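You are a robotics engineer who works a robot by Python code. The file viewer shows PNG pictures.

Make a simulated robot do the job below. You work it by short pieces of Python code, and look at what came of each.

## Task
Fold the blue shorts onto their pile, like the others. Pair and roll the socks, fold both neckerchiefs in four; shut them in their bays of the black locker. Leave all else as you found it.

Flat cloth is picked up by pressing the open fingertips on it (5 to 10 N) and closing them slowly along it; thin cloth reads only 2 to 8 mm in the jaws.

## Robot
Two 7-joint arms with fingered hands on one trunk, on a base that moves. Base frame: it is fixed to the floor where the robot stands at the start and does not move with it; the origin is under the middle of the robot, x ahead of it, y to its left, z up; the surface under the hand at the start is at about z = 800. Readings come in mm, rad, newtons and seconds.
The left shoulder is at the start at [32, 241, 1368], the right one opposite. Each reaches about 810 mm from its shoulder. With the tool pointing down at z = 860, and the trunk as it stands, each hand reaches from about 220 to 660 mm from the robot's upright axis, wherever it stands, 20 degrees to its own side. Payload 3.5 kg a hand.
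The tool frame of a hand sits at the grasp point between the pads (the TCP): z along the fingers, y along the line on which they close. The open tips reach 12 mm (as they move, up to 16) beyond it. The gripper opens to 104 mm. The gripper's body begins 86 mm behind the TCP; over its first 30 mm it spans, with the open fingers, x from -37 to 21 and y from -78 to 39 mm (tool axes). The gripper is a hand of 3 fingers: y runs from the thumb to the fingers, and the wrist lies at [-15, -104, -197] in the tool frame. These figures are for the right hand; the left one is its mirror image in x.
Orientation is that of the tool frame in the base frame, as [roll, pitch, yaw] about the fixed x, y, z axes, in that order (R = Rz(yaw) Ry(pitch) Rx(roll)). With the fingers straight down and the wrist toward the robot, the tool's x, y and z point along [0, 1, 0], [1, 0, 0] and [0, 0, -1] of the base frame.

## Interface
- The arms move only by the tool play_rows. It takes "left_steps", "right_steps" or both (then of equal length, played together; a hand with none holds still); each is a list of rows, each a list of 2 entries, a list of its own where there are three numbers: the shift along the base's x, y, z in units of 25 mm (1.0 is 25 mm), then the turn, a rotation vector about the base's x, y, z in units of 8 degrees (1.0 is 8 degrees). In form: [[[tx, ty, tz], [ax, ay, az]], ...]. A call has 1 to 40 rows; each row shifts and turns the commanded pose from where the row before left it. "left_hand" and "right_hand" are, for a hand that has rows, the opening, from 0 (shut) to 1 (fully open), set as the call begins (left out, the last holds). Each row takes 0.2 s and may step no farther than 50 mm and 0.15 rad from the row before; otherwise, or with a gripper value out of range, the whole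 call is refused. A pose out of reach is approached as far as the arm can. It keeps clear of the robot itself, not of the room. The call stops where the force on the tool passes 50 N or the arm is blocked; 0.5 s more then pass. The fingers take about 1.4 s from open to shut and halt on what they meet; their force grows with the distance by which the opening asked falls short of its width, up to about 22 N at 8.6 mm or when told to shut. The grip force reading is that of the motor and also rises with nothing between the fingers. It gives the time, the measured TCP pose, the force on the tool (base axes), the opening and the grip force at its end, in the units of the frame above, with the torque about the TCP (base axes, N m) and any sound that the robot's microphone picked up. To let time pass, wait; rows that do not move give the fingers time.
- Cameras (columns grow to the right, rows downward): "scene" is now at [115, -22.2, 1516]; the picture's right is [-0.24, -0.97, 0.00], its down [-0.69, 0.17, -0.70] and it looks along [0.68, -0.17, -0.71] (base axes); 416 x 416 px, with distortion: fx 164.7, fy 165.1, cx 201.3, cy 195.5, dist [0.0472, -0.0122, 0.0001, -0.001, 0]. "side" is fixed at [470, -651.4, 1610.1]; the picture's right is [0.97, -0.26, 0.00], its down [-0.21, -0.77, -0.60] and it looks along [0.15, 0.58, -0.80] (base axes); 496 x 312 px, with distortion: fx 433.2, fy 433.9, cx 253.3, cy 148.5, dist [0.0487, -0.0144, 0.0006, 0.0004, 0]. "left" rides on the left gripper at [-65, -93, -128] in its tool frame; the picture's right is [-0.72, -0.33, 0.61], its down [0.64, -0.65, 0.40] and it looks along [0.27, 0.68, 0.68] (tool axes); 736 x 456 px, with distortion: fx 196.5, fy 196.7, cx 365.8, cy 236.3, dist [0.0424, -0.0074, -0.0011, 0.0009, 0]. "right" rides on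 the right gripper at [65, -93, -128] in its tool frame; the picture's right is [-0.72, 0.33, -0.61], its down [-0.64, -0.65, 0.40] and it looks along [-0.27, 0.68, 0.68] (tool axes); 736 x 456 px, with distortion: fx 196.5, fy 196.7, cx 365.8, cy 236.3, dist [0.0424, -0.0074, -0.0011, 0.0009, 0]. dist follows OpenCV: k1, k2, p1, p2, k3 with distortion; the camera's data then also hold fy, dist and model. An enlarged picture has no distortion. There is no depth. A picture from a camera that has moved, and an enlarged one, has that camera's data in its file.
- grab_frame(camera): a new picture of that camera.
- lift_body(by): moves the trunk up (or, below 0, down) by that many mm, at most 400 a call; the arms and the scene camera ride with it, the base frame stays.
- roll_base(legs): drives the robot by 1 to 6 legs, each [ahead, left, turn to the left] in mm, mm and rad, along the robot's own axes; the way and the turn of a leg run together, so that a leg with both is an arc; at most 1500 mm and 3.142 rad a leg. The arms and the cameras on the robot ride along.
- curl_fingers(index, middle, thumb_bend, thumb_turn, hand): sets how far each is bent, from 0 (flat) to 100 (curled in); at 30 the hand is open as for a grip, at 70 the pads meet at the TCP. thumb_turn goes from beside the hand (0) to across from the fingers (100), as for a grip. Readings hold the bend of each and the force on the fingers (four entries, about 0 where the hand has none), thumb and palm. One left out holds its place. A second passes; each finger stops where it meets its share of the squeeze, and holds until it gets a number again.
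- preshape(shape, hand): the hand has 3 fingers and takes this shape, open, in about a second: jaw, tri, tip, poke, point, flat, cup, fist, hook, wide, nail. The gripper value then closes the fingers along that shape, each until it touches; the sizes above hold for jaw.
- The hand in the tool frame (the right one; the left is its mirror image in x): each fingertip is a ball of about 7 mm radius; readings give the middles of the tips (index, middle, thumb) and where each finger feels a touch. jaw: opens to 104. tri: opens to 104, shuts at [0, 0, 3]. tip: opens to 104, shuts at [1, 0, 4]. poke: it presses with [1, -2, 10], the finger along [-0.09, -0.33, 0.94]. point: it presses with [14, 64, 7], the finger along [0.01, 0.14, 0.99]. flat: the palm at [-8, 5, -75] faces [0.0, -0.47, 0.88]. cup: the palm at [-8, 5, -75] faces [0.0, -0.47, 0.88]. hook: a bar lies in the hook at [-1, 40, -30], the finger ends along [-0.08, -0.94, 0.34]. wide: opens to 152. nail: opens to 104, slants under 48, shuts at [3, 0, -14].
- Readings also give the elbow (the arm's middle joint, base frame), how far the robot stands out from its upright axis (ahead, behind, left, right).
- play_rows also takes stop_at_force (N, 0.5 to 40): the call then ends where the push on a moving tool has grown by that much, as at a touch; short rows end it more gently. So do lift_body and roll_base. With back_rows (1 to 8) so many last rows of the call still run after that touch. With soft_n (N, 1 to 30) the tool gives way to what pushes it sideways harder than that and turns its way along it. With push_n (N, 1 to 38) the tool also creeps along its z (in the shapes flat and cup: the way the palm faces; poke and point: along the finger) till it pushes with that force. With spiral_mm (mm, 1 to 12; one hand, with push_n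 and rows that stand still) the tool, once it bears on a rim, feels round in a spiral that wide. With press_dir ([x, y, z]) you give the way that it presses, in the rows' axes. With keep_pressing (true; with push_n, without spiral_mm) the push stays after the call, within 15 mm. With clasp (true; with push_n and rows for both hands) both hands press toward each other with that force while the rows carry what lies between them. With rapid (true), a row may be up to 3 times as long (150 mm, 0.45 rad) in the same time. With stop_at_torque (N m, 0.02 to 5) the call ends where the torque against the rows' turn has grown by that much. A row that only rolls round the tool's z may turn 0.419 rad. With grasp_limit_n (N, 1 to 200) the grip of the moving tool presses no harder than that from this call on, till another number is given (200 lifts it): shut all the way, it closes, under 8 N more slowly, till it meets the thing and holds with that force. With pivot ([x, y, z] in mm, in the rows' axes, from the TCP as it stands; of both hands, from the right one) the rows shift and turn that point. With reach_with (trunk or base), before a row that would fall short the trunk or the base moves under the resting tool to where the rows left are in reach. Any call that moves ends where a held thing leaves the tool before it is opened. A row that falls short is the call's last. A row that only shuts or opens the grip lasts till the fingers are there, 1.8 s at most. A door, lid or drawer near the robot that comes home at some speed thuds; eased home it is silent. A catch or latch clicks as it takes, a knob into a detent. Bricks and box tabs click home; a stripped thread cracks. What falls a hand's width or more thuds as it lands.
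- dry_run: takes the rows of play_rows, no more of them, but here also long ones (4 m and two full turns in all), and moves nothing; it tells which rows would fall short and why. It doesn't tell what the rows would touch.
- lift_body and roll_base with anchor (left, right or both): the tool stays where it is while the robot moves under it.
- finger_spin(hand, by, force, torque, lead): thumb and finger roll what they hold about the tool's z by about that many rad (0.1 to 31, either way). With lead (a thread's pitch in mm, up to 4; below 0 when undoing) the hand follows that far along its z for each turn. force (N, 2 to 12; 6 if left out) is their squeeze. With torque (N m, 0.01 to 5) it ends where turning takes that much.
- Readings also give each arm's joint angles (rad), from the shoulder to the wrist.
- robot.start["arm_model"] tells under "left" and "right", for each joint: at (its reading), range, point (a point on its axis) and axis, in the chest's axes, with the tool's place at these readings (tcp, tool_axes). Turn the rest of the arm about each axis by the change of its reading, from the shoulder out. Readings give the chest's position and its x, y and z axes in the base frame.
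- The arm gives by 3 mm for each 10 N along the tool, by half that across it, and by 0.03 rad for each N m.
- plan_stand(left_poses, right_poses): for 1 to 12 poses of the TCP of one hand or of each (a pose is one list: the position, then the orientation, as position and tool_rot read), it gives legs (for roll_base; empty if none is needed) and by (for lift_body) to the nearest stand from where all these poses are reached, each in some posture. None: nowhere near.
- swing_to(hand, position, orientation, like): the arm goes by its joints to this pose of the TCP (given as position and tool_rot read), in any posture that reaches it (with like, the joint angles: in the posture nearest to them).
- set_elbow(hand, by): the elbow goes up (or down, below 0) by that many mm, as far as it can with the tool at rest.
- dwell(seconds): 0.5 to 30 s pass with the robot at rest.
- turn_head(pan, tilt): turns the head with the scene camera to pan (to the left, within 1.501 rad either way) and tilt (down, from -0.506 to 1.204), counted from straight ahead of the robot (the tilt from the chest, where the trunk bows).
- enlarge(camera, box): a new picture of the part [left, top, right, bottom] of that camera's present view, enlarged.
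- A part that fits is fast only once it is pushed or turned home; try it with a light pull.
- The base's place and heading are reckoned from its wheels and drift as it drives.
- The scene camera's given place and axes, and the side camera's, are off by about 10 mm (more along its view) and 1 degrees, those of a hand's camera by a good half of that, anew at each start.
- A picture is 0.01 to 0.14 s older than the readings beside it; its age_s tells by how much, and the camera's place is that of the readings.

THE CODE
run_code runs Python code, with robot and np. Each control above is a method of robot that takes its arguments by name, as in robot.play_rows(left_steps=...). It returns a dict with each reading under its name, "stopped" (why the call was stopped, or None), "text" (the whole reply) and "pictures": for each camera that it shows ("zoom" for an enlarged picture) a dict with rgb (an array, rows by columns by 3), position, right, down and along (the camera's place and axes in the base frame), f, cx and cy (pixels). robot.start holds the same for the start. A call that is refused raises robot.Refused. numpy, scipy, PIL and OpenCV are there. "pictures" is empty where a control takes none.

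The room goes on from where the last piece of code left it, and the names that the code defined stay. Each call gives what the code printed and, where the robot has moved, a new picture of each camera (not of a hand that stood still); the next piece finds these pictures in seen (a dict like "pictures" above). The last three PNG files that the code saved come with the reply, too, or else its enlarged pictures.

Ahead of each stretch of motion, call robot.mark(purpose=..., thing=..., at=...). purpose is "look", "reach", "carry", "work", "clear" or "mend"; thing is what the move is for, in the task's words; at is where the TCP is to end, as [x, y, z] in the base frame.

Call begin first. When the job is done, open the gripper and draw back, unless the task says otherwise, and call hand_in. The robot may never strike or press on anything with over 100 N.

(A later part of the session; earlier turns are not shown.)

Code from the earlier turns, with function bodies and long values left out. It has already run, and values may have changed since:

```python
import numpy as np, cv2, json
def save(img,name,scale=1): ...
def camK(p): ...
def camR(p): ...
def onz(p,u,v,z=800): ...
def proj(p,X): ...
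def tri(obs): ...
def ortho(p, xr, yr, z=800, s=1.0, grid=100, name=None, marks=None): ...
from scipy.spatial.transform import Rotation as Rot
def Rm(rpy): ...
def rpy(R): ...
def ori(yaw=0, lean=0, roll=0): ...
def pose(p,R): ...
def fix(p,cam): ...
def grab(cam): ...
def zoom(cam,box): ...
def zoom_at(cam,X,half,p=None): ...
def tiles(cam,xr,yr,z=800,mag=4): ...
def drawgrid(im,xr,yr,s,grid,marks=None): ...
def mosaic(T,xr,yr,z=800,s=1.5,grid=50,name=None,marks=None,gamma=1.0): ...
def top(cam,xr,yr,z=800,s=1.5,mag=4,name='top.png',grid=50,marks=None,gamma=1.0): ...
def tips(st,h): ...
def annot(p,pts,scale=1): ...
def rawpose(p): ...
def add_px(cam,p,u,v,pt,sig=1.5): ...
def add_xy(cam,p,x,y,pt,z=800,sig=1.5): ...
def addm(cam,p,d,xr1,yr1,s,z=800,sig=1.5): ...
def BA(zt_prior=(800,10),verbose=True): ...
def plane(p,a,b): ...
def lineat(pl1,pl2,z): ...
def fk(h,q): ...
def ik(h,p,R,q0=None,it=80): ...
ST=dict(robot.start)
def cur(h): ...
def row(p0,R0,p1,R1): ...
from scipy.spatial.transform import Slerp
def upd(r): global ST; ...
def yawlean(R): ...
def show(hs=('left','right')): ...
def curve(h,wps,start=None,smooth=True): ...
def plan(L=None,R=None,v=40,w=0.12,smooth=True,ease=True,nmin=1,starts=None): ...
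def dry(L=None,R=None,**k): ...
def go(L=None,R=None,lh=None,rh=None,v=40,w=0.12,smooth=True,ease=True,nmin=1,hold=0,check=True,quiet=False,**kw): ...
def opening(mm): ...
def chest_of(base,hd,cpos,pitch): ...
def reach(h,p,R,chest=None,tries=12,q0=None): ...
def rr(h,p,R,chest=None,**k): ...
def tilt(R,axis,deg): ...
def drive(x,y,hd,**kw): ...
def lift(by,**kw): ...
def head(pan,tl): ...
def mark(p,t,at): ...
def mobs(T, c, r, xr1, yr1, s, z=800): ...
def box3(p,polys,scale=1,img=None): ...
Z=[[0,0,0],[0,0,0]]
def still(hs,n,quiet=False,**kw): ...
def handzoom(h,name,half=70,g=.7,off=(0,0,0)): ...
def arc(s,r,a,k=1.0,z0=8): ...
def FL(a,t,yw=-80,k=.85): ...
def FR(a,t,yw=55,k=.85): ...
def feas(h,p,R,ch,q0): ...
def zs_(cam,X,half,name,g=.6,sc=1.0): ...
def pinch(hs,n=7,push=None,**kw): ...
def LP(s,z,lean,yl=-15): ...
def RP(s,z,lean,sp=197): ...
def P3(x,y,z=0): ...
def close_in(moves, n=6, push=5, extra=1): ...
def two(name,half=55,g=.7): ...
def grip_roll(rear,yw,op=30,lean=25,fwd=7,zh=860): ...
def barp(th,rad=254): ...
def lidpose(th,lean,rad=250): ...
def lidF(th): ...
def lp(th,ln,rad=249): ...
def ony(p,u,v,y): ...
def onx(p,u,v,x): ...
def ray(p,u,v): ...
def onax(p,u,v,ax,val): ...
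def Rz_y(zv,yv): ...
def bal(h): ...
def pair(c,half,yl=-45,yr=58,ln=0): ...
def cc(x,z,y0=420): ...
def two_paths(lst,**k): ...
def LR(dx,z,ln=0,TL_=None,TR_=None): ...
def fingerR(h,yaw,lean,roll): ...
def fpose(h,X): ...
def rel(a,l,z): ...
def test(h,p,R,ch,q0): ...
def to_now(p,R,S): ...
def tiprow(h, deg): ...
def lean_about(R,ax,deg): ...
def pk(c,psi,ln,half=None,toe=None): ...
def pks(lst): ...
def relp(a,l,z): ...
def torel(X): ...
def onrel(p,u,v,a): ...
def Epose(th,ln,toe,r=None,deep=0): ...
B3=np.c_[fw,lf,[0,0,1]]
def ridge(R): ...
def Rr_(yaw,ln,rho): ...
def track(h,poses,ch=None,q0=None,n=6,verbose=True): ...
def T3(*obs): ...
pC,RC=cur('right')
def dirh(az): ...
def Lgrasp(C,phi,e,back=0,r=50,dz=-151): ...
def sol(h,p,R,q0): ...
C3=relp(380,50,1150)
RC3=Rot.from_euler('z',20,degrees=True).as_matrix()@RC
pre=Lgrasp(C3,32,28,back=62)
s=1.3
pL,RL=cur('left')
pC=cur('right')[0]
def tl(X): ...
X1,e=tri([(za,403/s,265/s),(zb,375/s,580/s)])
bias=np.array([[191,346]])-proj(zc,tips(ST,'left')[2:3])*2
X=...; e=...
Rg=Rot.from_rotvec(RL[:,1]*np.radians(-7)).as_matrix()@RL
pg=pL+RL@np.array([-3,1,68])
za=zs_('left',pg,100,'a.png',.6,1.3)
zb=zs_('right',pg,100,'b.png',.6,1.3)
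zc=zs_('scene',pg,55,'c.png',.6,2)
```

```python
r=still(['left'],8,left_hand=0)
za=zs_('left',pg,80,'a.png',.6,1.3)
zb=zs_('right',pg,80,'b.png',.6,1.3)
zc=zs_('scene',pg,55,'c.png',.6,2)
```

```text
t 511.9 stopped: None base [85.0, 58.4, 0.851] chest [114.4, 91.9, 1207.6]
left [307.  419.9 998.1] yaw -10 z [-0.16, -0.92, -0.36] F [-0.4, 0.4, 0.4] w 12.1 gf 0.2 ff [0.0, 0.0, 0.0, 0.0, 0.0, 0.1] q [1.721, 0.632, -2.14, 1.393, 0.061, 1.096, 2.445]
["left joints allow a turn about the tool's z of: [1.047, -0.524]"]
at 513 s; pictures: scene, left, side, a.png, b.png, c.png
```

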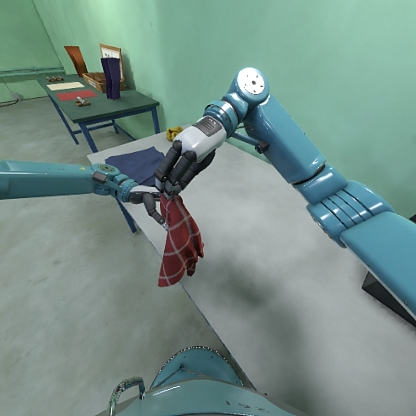

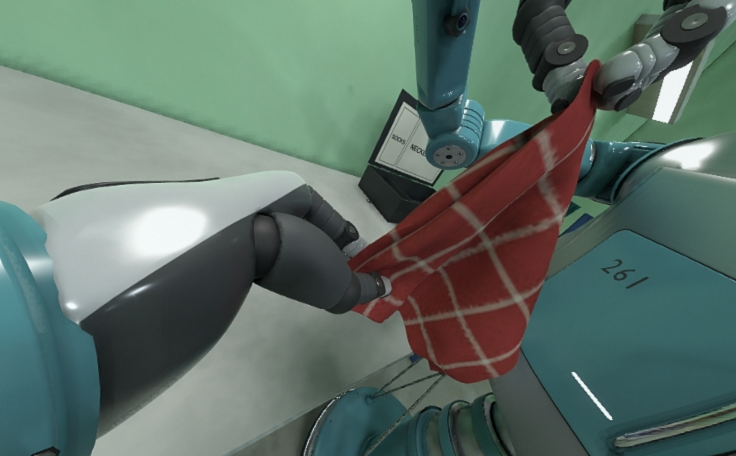

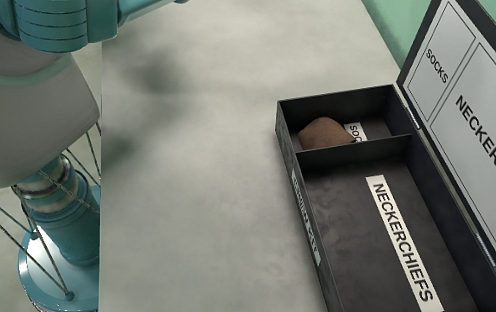

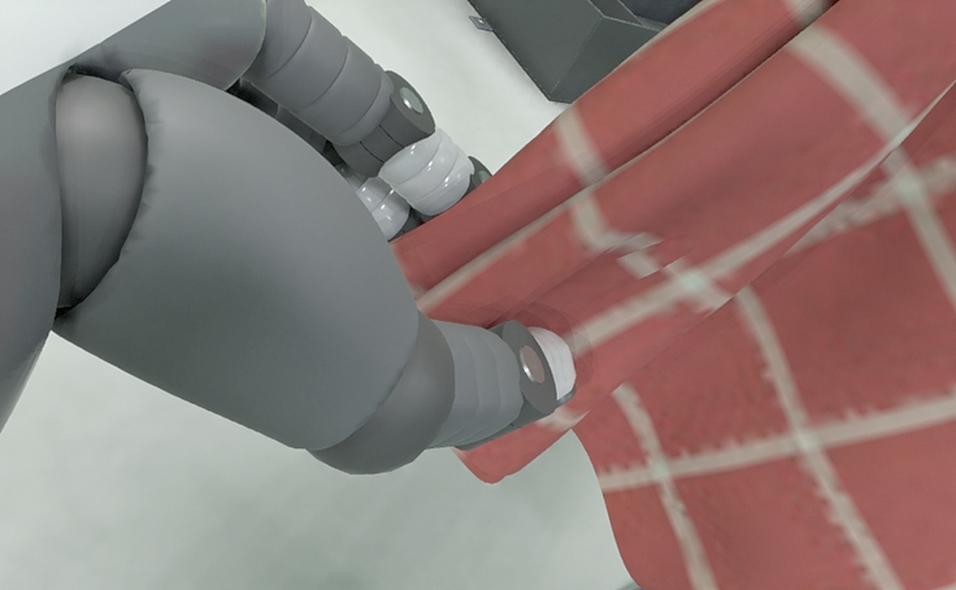

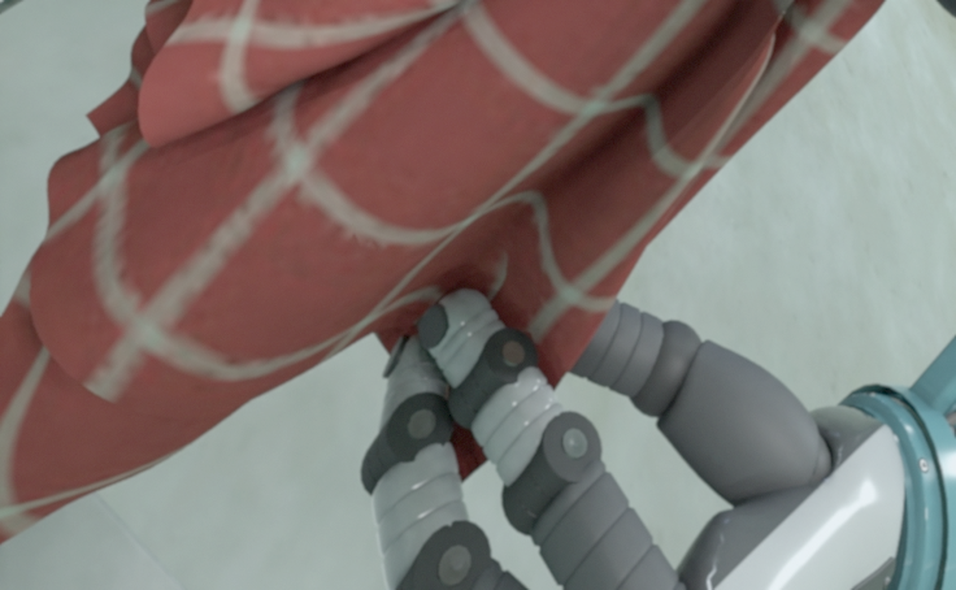

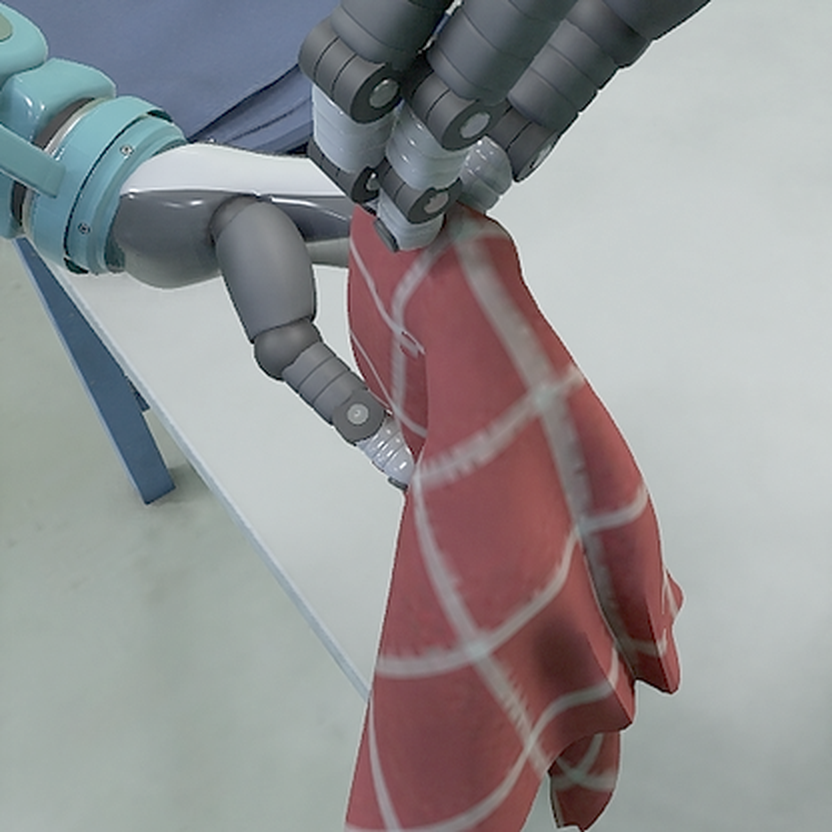

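```python
r=upd(robot.dwell(seconds=0.5)); show(); print(ST['left_fingertips'])
za=zs_('left',pg,80,'a.png',.6,1.3)
zb=zs_('right',pg,80,'b.png',.6,1.3)
```

```text
t 514.5 stopped: None base [85.0, 58.4, 0.851] chest [114.4, 91.9, 1207.6]
left [307.  420.  998.1] yaw -10 z [-0.16, -0.92, -0.36] F [-0.6, 0.0, 0.6] w 0.1 gf 22.1 ff [0.0, 0.1, 0.1, 0.1, 0.0, 0.1] q [1.721, 0.632, -2.14, 1.393, 0.061, 1.096, 2.445]
right [ 294.8  377.9 1149.4] yaw -161 z [-0.56, 0.11, -0.82] F [0.2, 0.2, 0.8] w 4.1 gf 22.1 ff [0.0, 0.0, 0.1, 0.0, 0.1, 0.1] q [1.349, 0.119, -0.794, 1.361, 2.201, -1.663, -1.253]
[[-6.5, 2.2, 3.6], [13.3, -0.1, 4.6], [-0.7, -13.0, 3.9]]
at 514 s; pictures: scene, side, a.png, b.png
```

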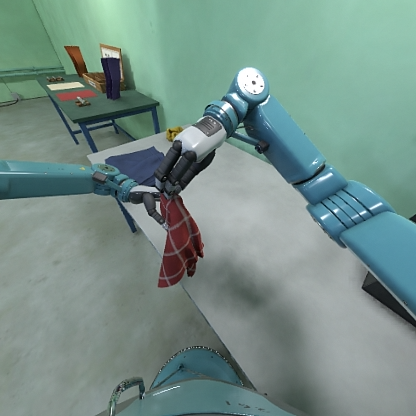

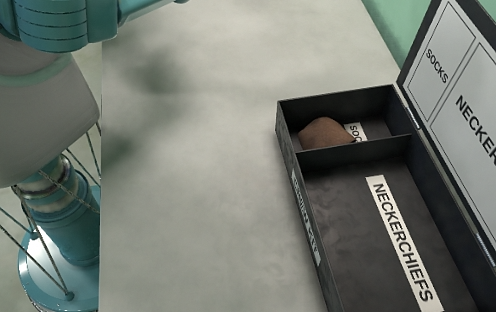

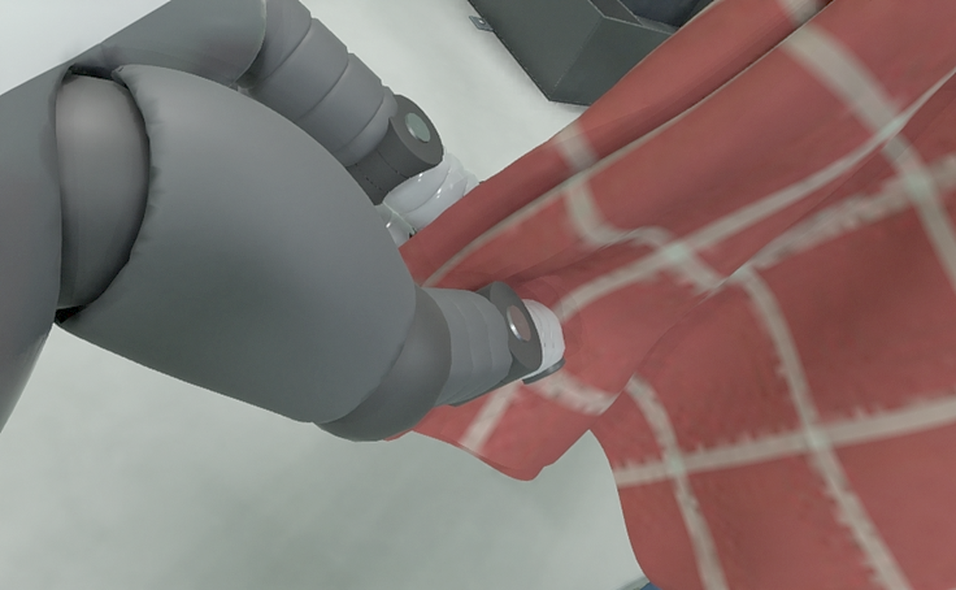

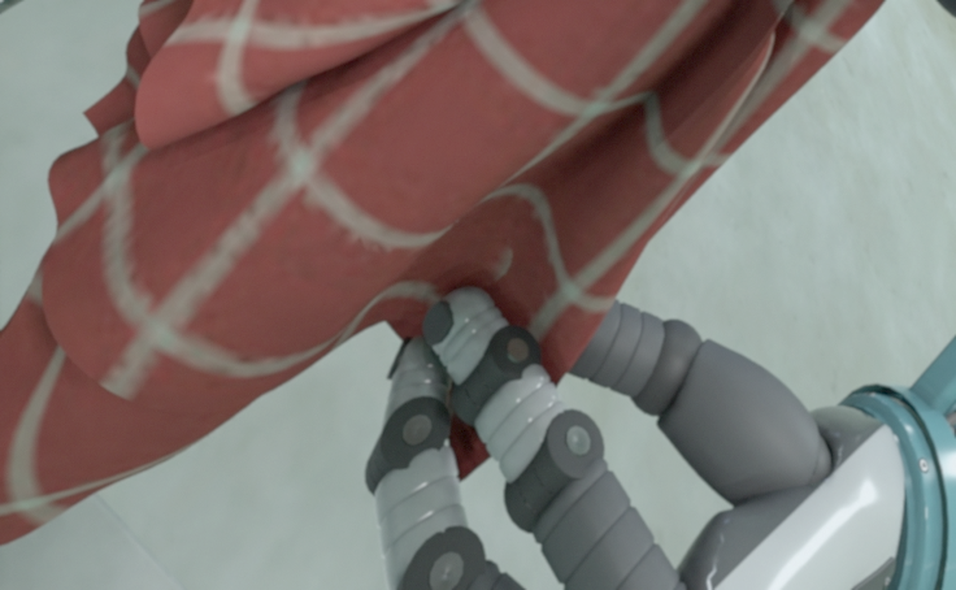

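```python
pL,RL=cur('left')
mark('mend','red neckerchief: grip its closed edge',pL-RL[:,2]*16)
rows=[Z]*2+[[list(-RL[:,2]*4/25),[0,0,0]]]*4+[Z]
r=upd(robot.play_rows(left_steps=rows,left_hand=opening(30))); show(['left'])
za=zs_('left',pg,80,'a.png',.6,1.3)
zb=zs_('right',pg,80,'b.png',.6,1.3)
```

```text
t 516.7 stopped: None base [85.0, 58.4, 0.851] chest [114.3, 91.9, 1207.6]
left [ 308.1  434.8 1004. ] yaw -10 z [-0.15, -0.92, -0.36] F [0.3, 0.4, 0.1] w 30.5 gf 0.0 ff [0.0, 0.1, 0.0, 0.0, 0.0, 0.1] q [1.724, 0.625, -2.136, 1.333, 0.061, 1.148, 2.457]
["left joints allow a turn about the tool's z of: [1.047, -0.524]"]
at 517 s; pictures: scene, left, side, a.png, b.png
```

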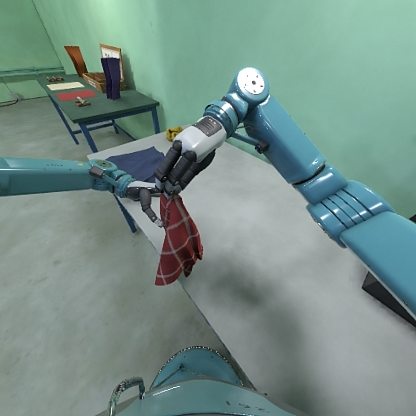

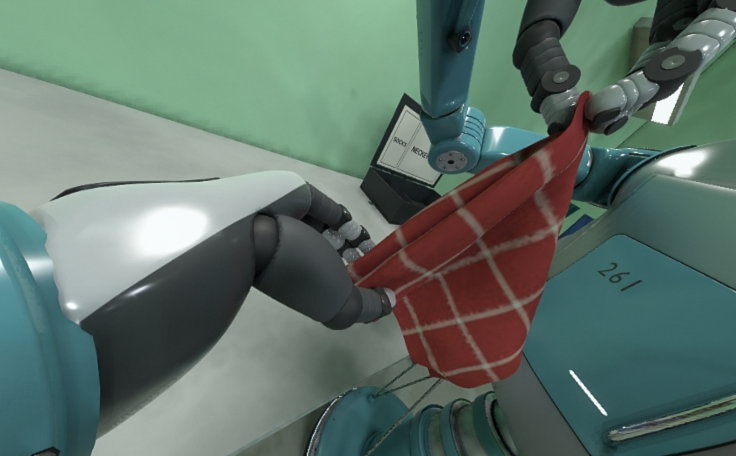

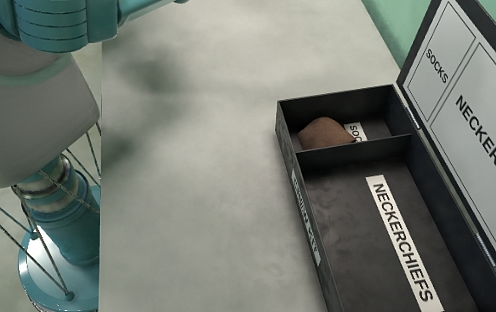

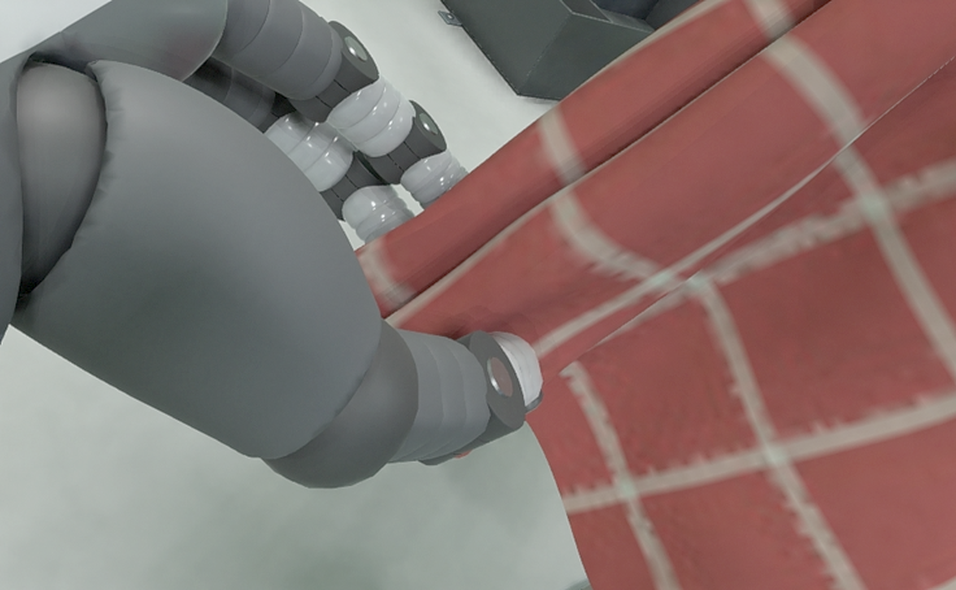

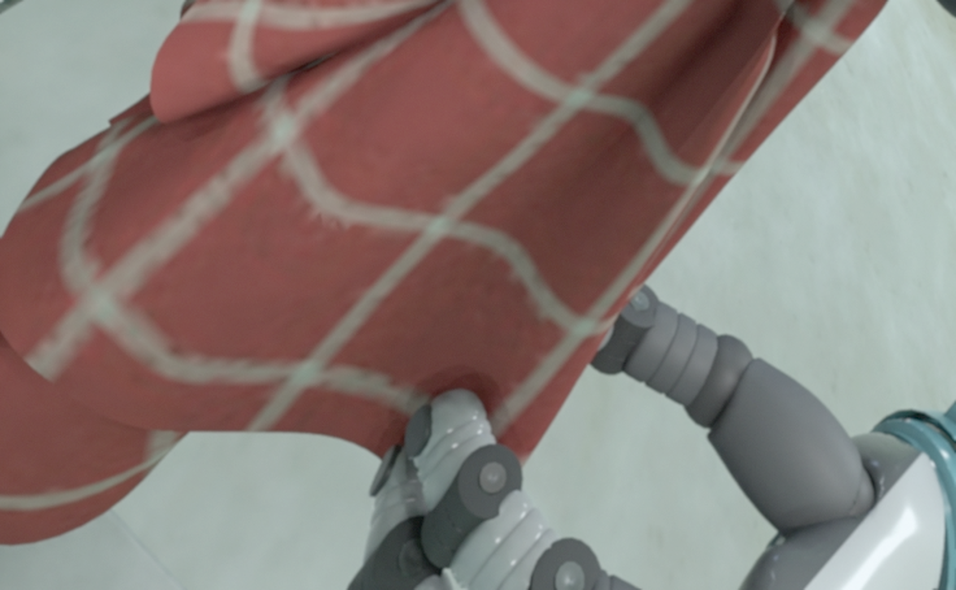

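```python
pL,RL=cur('left')
st=(-RL[:,0]*7-RL[:,2]*2)/2/25
r=upd(robot.play_rows(left_steps=[[list(st),[0,0,0]]]*2+[Z]*6,left_hand=0,grasp_limit_n=7)); show(['left'])
r=still(['left'],3,left_hand=0,grasp_limit_n=14); print(ST['left_fingertips'])
za=zs_('left',pg,80,'a.png',.6,1.3)
zb=zs_('right',pg,80,'b.png',.6,1.3)
```

```text
t 519.2 stopped: None base [85.0, 58.4, 0.851] chest [114.4, 91.9, 1207.6]
left [ 307.2  434.7 1011. ] yaw -10 z [-0.16, -0.92, -0.36] F [0.2, -0.3, 0.7] w 0.0 gf 6.7 ff [0.0, 0.1, 0.0, 0.0, 0.0, 0.1] q [1.74, 0.632, -2.135, 1.347, 0.061, 1.148, 2.47]
["left joints allow a turn about the tool's z of: [1.047, -0.524]"]
t 520.0 stopped: None base [85.0, 58.4, 0.851] chest [114.4, 91.9, 1207.6]
left [ 307.2  434.7 1011. ] yaw -10 z [-0.16, -0.92, -0.36] F [0.4, 0.8, -0.5] w 0.0 gf 14.5 ff [0.0, 0.0, 0.0, 0.0, 0.0, 0.0] q [1.74, 0.632, -2.135, 1.347, 0.061, 1.148, 2.47]
["left joints allow a turn about the tool's z of: [1.047, -0.524]"]
[[-2.1, 2.8, 4.5], [12.5, 1.9, 3.6], [2.9, -10.9, 4.2]]
at 521 s; pictures: scene, left, side, a.png, b.png
```

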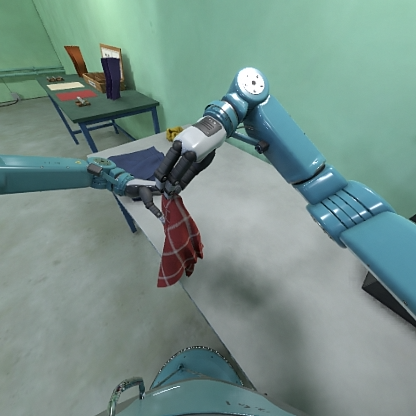

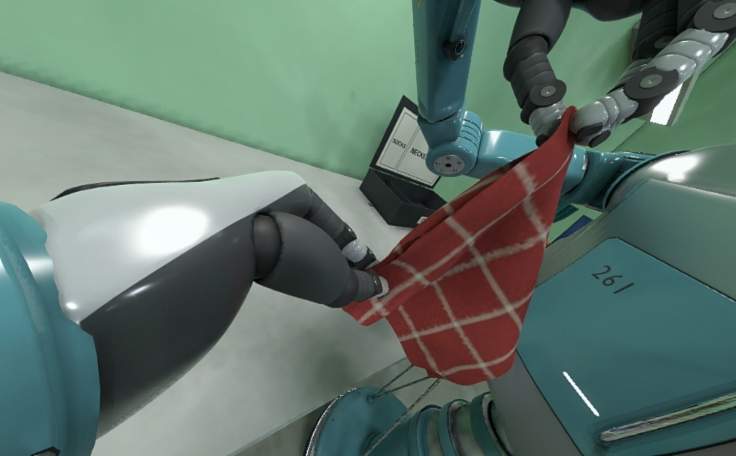

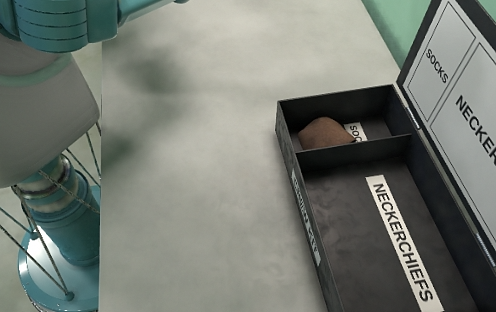

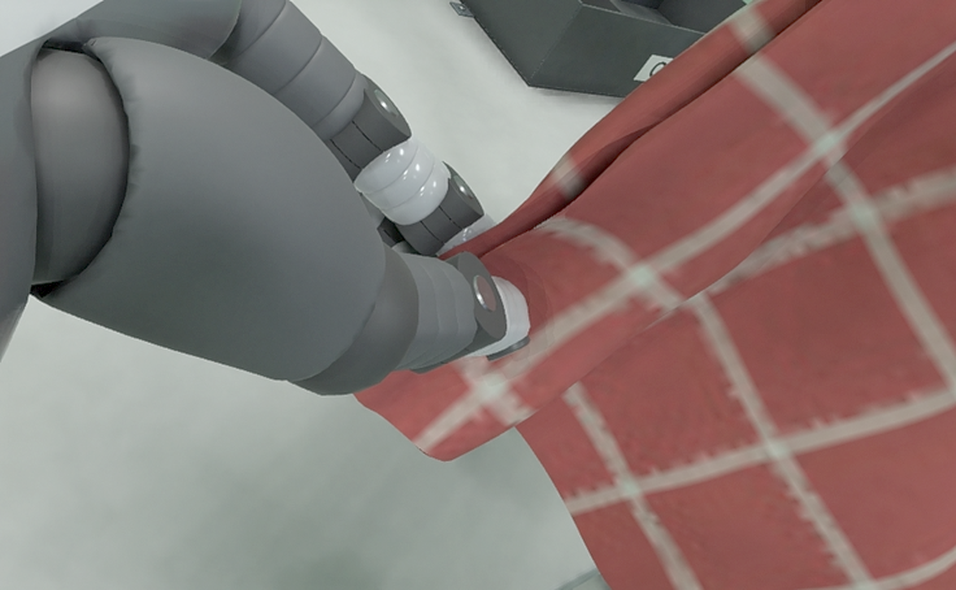

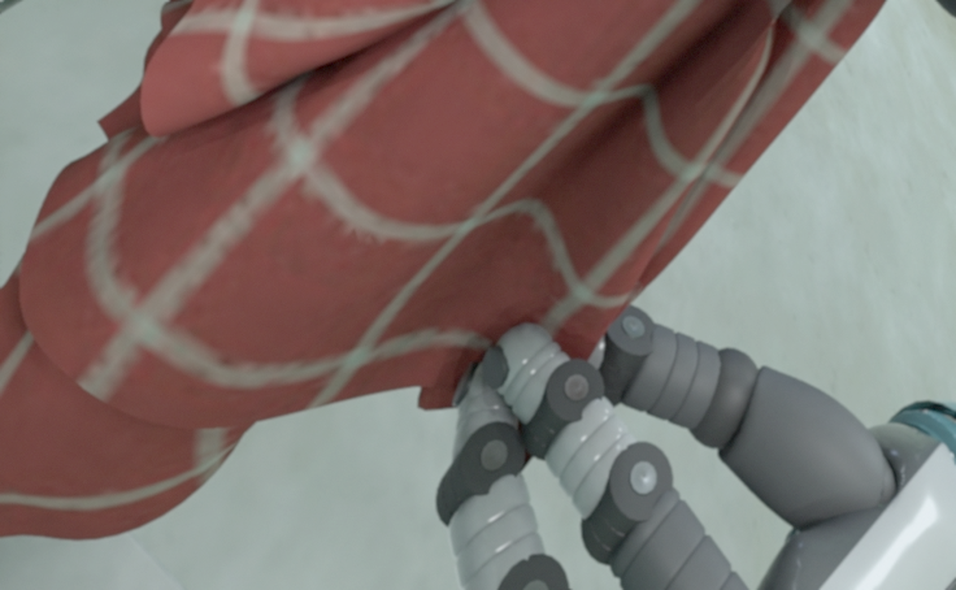

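```python
pL,RL=cur('left'); pC,RC=cur('right')
off=B3.T@(pL-pC); rad=np.linalg.norm(off); phi0=np.degrees(np.arctan2(off[1],off[0])); al0=np.degrees(np.arccos(-off[2]/rad)); print(rad,phi0,al0)
def Lsw(C,phi,al,ln,r):
    Q=Rot.from_euler('z',phi-phi0,degrees=True).as_matrix()@Rot.from_rotvec(dirh(phi0-90)*np.radians(al-al0)).as_matrix()
    u_=Q@(pL-pC)/rad
    return C+u_*r,Rot.from_rotvec(-u_*np.radians(ln)).as_matrix()@Q@RL
RCf=Rr_(68,32,8); sl=Slerp([0,1],Rot.from_matrix([RC,RCf]))
Cs=[relp(405,30,1148),relp(450,-10,1142),relp(500,-50,1132),relp(545,-72,1125)]
L=[Lsw(Cs[0],40,40,4,rad-1),Lsw(Cs[1],55,60,14,rad-2),Lsw(Cs[2],72,78,28,rad-3),Lsw(Cs[3],88,90,42,rad-3)]
Rt=[(c,sl(s_).as_matrix()) for c,s_ in zip(Cs,(.15,.45,.75,1))]
for p,R in L: print(torel(p).round(),(B3.T@R[:,2]).round(2),(B3.T@R[:,1]).round(2))
track('left',L); track('right',Rt)
dry(L,Rt,v=20,w=.08)
```

```text
150.11515579714137 28.926273155092577 22.785842894238247
[ 478.   92. 1034.] [-0.5 -0.6 -0.6] [ 0.7 -0.7  0.1]
[ 524.   95. 1068.] [-0.1 -0.6 -0.8] [ 0.9 -0.4  0.2]
[ 544.   87. 1101.] [ 0.4 -0.3 -0.8] [ 0.9 -0.1  0.5]
[ 550.   75. 1125.] [ 0.7 -0.1 -0.7] [ 0.7 -0.   0.7]
   l err 0 [1.95, 0.75, -2.19, 1.54, -0.04, 0.77, 2.51] marg 0.38 j3 elbow [299, 428, 1248]
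   l err 0 [2.3, 0.77, -2.42, 1.9, -0.18, 0.11, 2.67] marg 0.14 j3 elbow [267, 436, 1318]
   l err 0 [2.5, 0.53, -2.52, 2.2, 0.18, -0.72, 2.47] marg 0.04 j3 elbow [268, 379, 1383]
   l err 0 [2.49, 0.19, -2.45, 2.23, 0.42, -1.36, 2.5] marg 0.12 j3 elbow [292, 279, 1403]
   r err 0 [1.33, 0.22, -0.76, 1.41, 2.17, -1.59, -1.19] marg 0.42 j6 elbow [349, -288, 1116]
   r err 0 [1.26, 0.41, -0.71, 1.53, 2.08, -1.4, -1.03] marg 0.61 j6 elbow [330, -344, 1105]
   r err 0 [1.22, 0.56, -0.7, 1.6, 1.95, -1.21, -0.85] marg 0.80 j6 elbow [309, -386, 1102]
   r err 0 [1.22, 0.63, -0.73, 1.63, 1.77, -1.05, -0.63] marg 0.88 j4 elbow [300, -403, 1107]
26 rows: every row is in reach
at 521 s; pictures: scene, side
```

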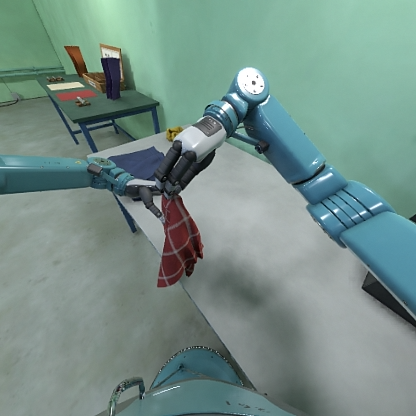

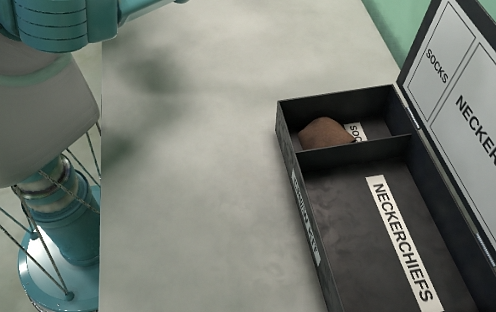

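```python
mark('mend','red neckerchief: hang it from its closed edge',L[-1][0])
go(L,Rt,lh=0,rh=0,v=20,w=.08,grasp_limit_n=200)
zc=zs_('scene',relp(545,0,1020),65,'c.png',.6,2)
p=grab('left'); save(255*(p['rgb']/255)**.6,'a.png',1.3)
p=grab('right'); save(255*(p['rgb']/255)**.6,'b.png',1.3)
```

```text
t 526.2 stopped: None base [85.0, 58.4, 0.851] chest [114.4, 91.9, 1207.9]
left [ 393.2  521.2 1125.3] yaw 49 z [0.5, 0.49, -0.71] F [2.4, -2.0, -0.7] w 0.0 gf 22.6 ff [0.0, 0.0, 0.1, 0.1, 0.0, 0.1] q [2.232, 0.41, -2.173, 2.236, 0.328, -1.492, 2.175]
right [ 500.   422.2 1125. ] yaw 126 z [-0.24, 0.48, -0.85] F [-2.6, 1.6, 0.7] w 4.1 gf 21.7 ff [0.0, 0.0, 0.1, 0.0, 0.0, 0.0] q [1.225, 0.639, -0.745, 1.637, 1.78, -1.026, -0.632]
["left joints allow a turn about the tool's z of: [6.283, -1.222]", "right joints allow a turn about the tool's z of: [3.316, -2.443]"]
at 527 s; pictures: scene, right, left, side, c.png, a.png, b.png
```

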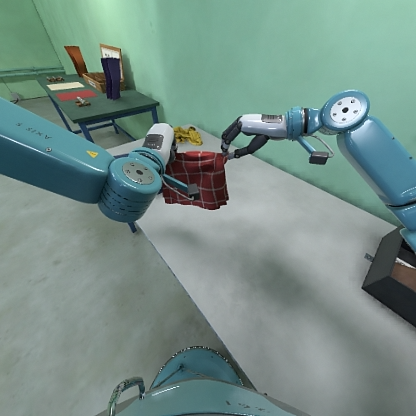

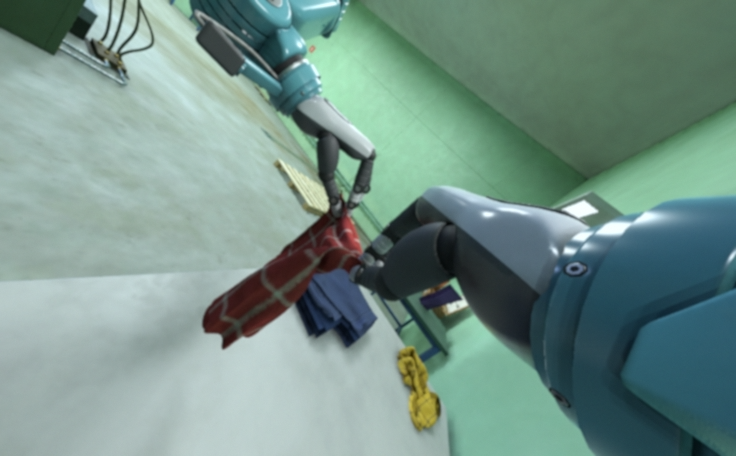

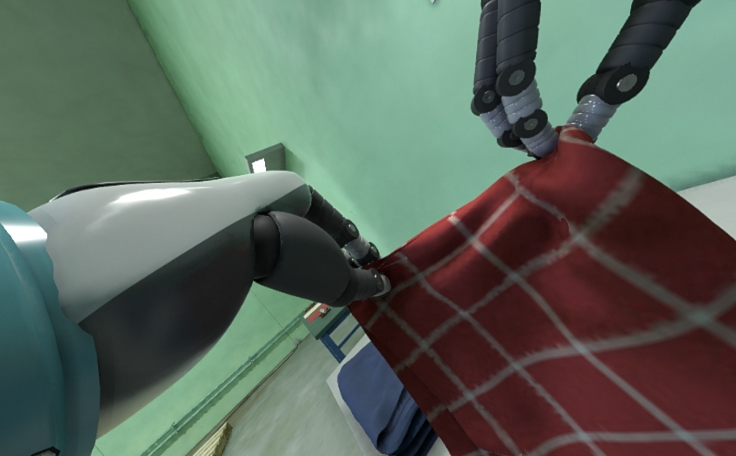

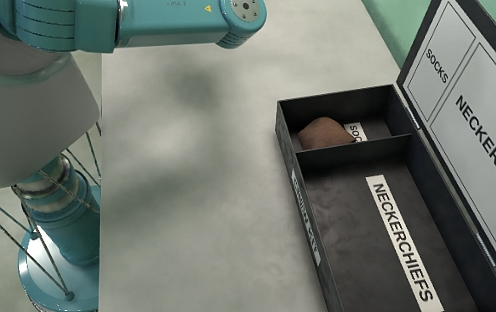

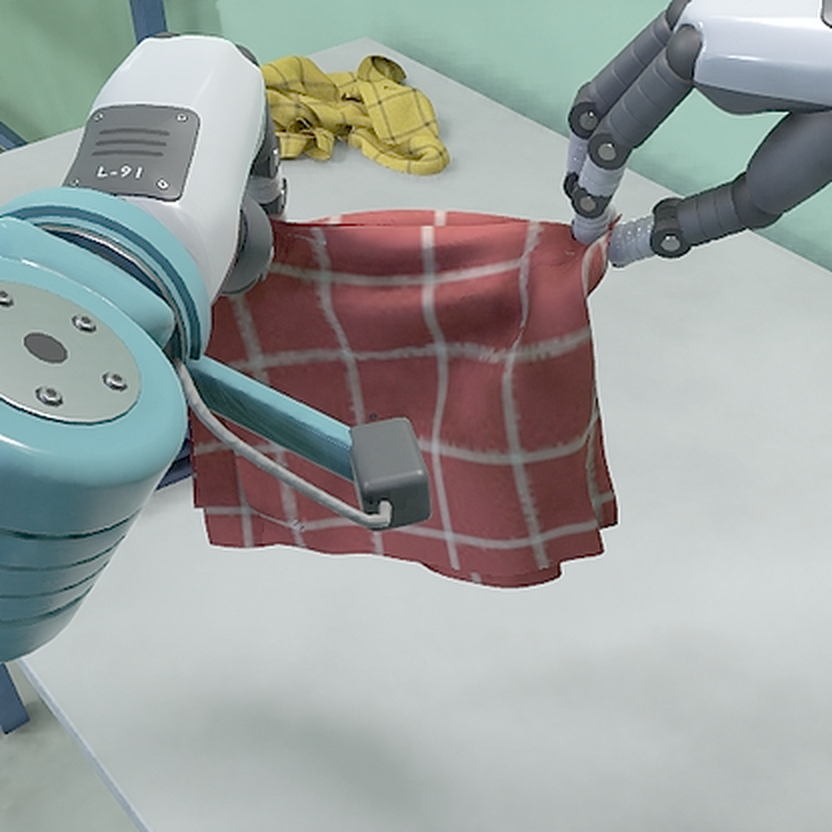

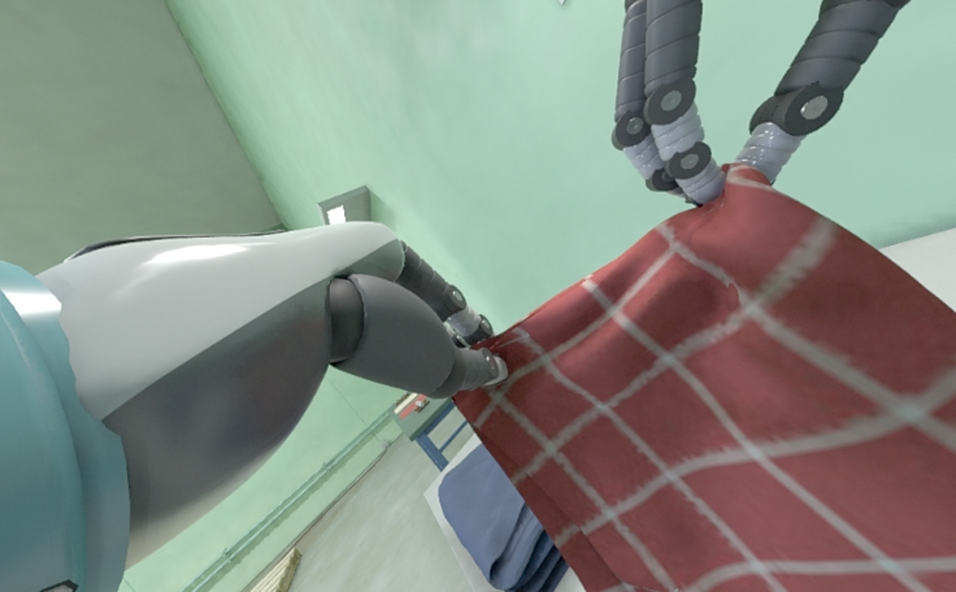

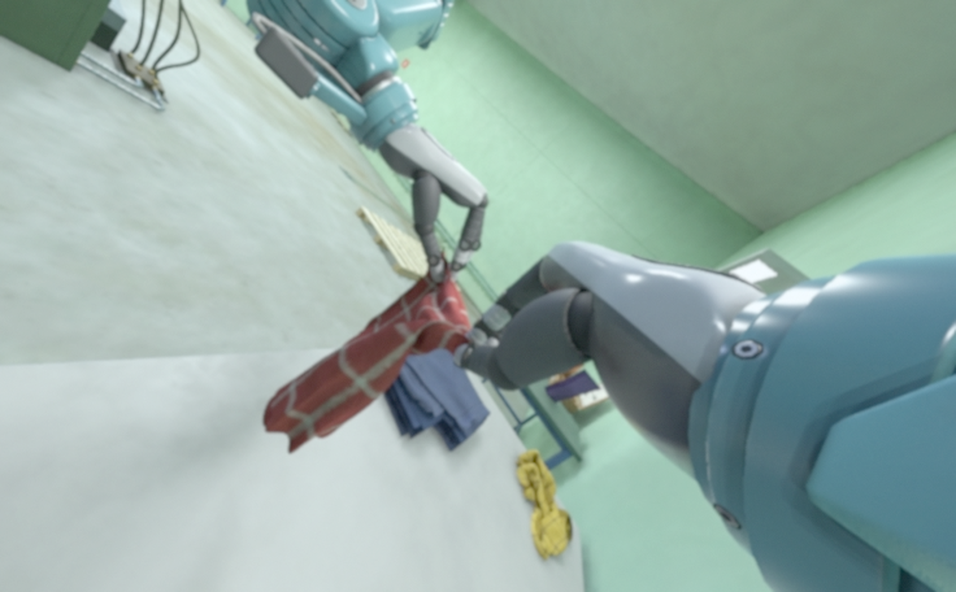

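```python
p=grab('scene'); save(255*(p['rgb']/255)**.7,'a.png',2.2)
z1=zoom('scene',[330,200,416,340]); save(255*(z1['rgb']/255)**.55,'b.png',1.8); print(z1['rgb'].shape)
ps=grab('side'); save(255*(ps['rgb']/255)**.7,'c.png',2)
```

```text
(416, 416, 3)
at 527 s; pictures: a.png, b.png, c.png
```

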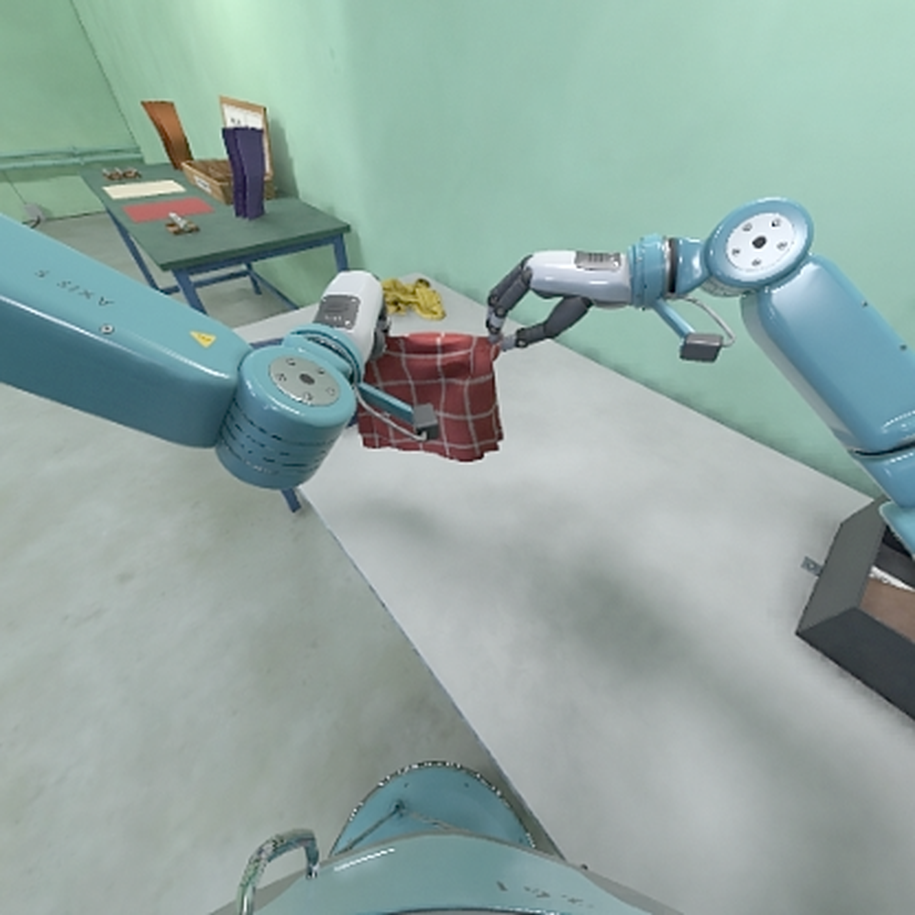

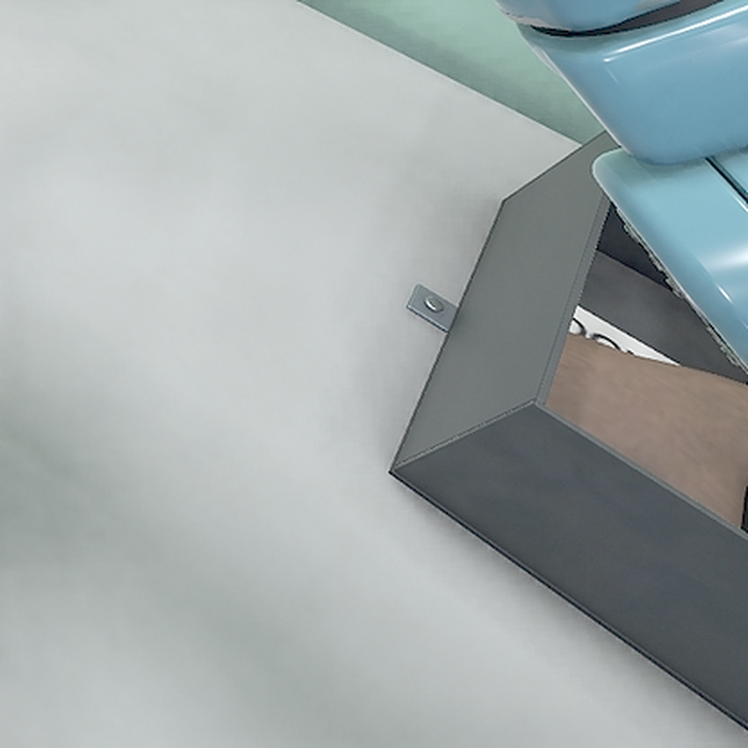

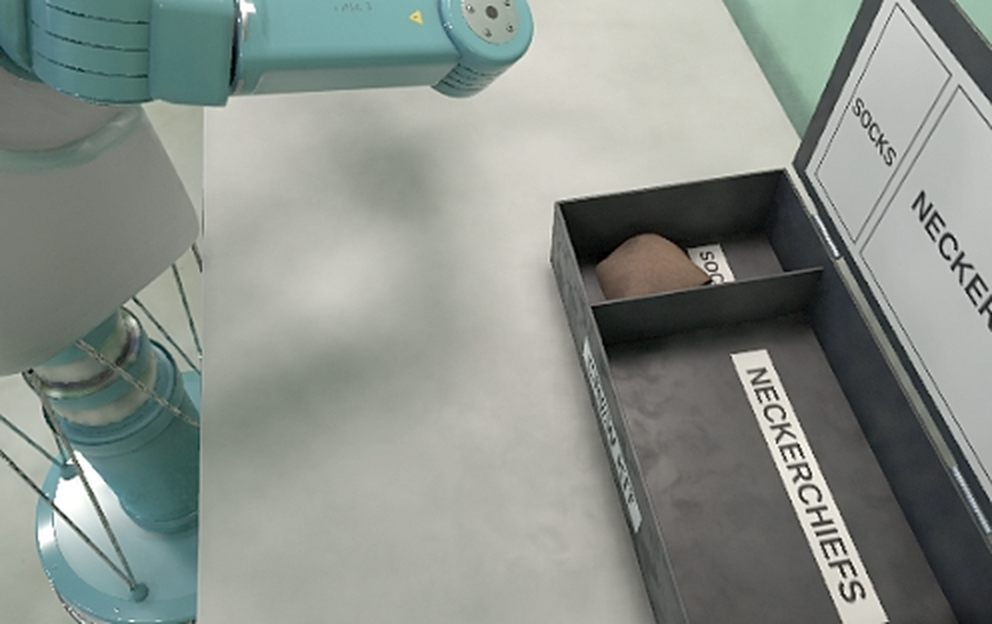

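```python
print('edge',[onz(p,u_/2.2,v_/2.2,802).round() for u_,v_ in ((320,512),(410,636),(500,765))])
print('locker LF bottom',onz(z1,390/1.8,472/1.8,802).round(),'top',onz(z1,535/1.8,402/1.8,905).round(),'LB bottom',onz(z1,503/1.8,202/1.8,802).round(),'front bottom',onz(z1,745/1.8,727/1.8,802).round())
print('side: edge',[onz(ps,u_/2,v_/2,802).round() for u_,v_ in ((204,110),(197,620))])
for nm,(u_,v_,z_) in dict(LFtop=(555,202,905),LFbot=(552,262,802),LBtop=(787,169,905),Ftop=(664,623,905),divF=(594,306,878),divB=(821,268,878),floorB=(808,317,805),floorB2=(957,622,805)).items():
    print(nm,onz(ps,u_/2,v_/2,z_).round())
print(ST['stands out'])
```

```text
edge [array([275., 571., 802.]), array([272., 320., 802.]), array([268., 157., 802.])]
locker LF bottom [665. -21. 802.] top [663. -20. 905.] LB bottom [925. -24. 802.] front bottom [ 662. -166.  802.]
side: edge [array([309., 328., 802.]), array([ 265., -354.,  802.])]
LFtop [690. -41. 905.]
LFbot [691. -43. 802.]
LBtop [956. -60. 905.]
Ftop [ 645. -488.  905.]
divF [ 696. -166.  878.]
divB [ 945. -180.  878.]
floorB [ 946. -194.  805.]
floorB2 [ 922. -529.  805.]
[570.0, 240.0, 409.0, 483.0]
at 527 s; pictures: none, as the robot has not moved
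```

```python
mark('carry','red neckerchief, folded in four, to its bay',[690,-325,1125])
r=drive(90,-325,-2.5); show()
p=grab('scene'); save(255*(p['rgb']/255)**.6,'a.png',2.2)
ps=grab('side'); save(255*(ps['rgb']/255)**.7,'c.png',2)
```

```text
leg [-150.99, -366.65, -0.89] took 3.5
t 529.7 stopped: None base [88.4, -320.8, -0.085] chest [129.9, -326.5, 1208.0]
left [ 640.3 -289.6 1125.6] yaw -4 z [0.69, -0.11, -0.71] F [0.7, -3.3, -0.5] w 0.0 gf 21.8 ff [0.0, 0.0, 0.1, 0.0, 0.1, 0.0] q [2.232, 0.414, -2.175, 2.236, 0.328, -1.491, 2.175]
right [ 625.  -436.7 1125.7] yaw 73 z [0.24, 0.48, -0.85] F [0.0, 1.9, -1.0] w 4.1 gf 22.1 ff [0.0, 0.0, 0.0, 0.0, 0.0, 0.1] q [1.225, 0.639, -0.744, 1.637, 1.78, -1.028, -0.634]
at 530 s; pictures: scene, right, left, side, a.png, c.png
```

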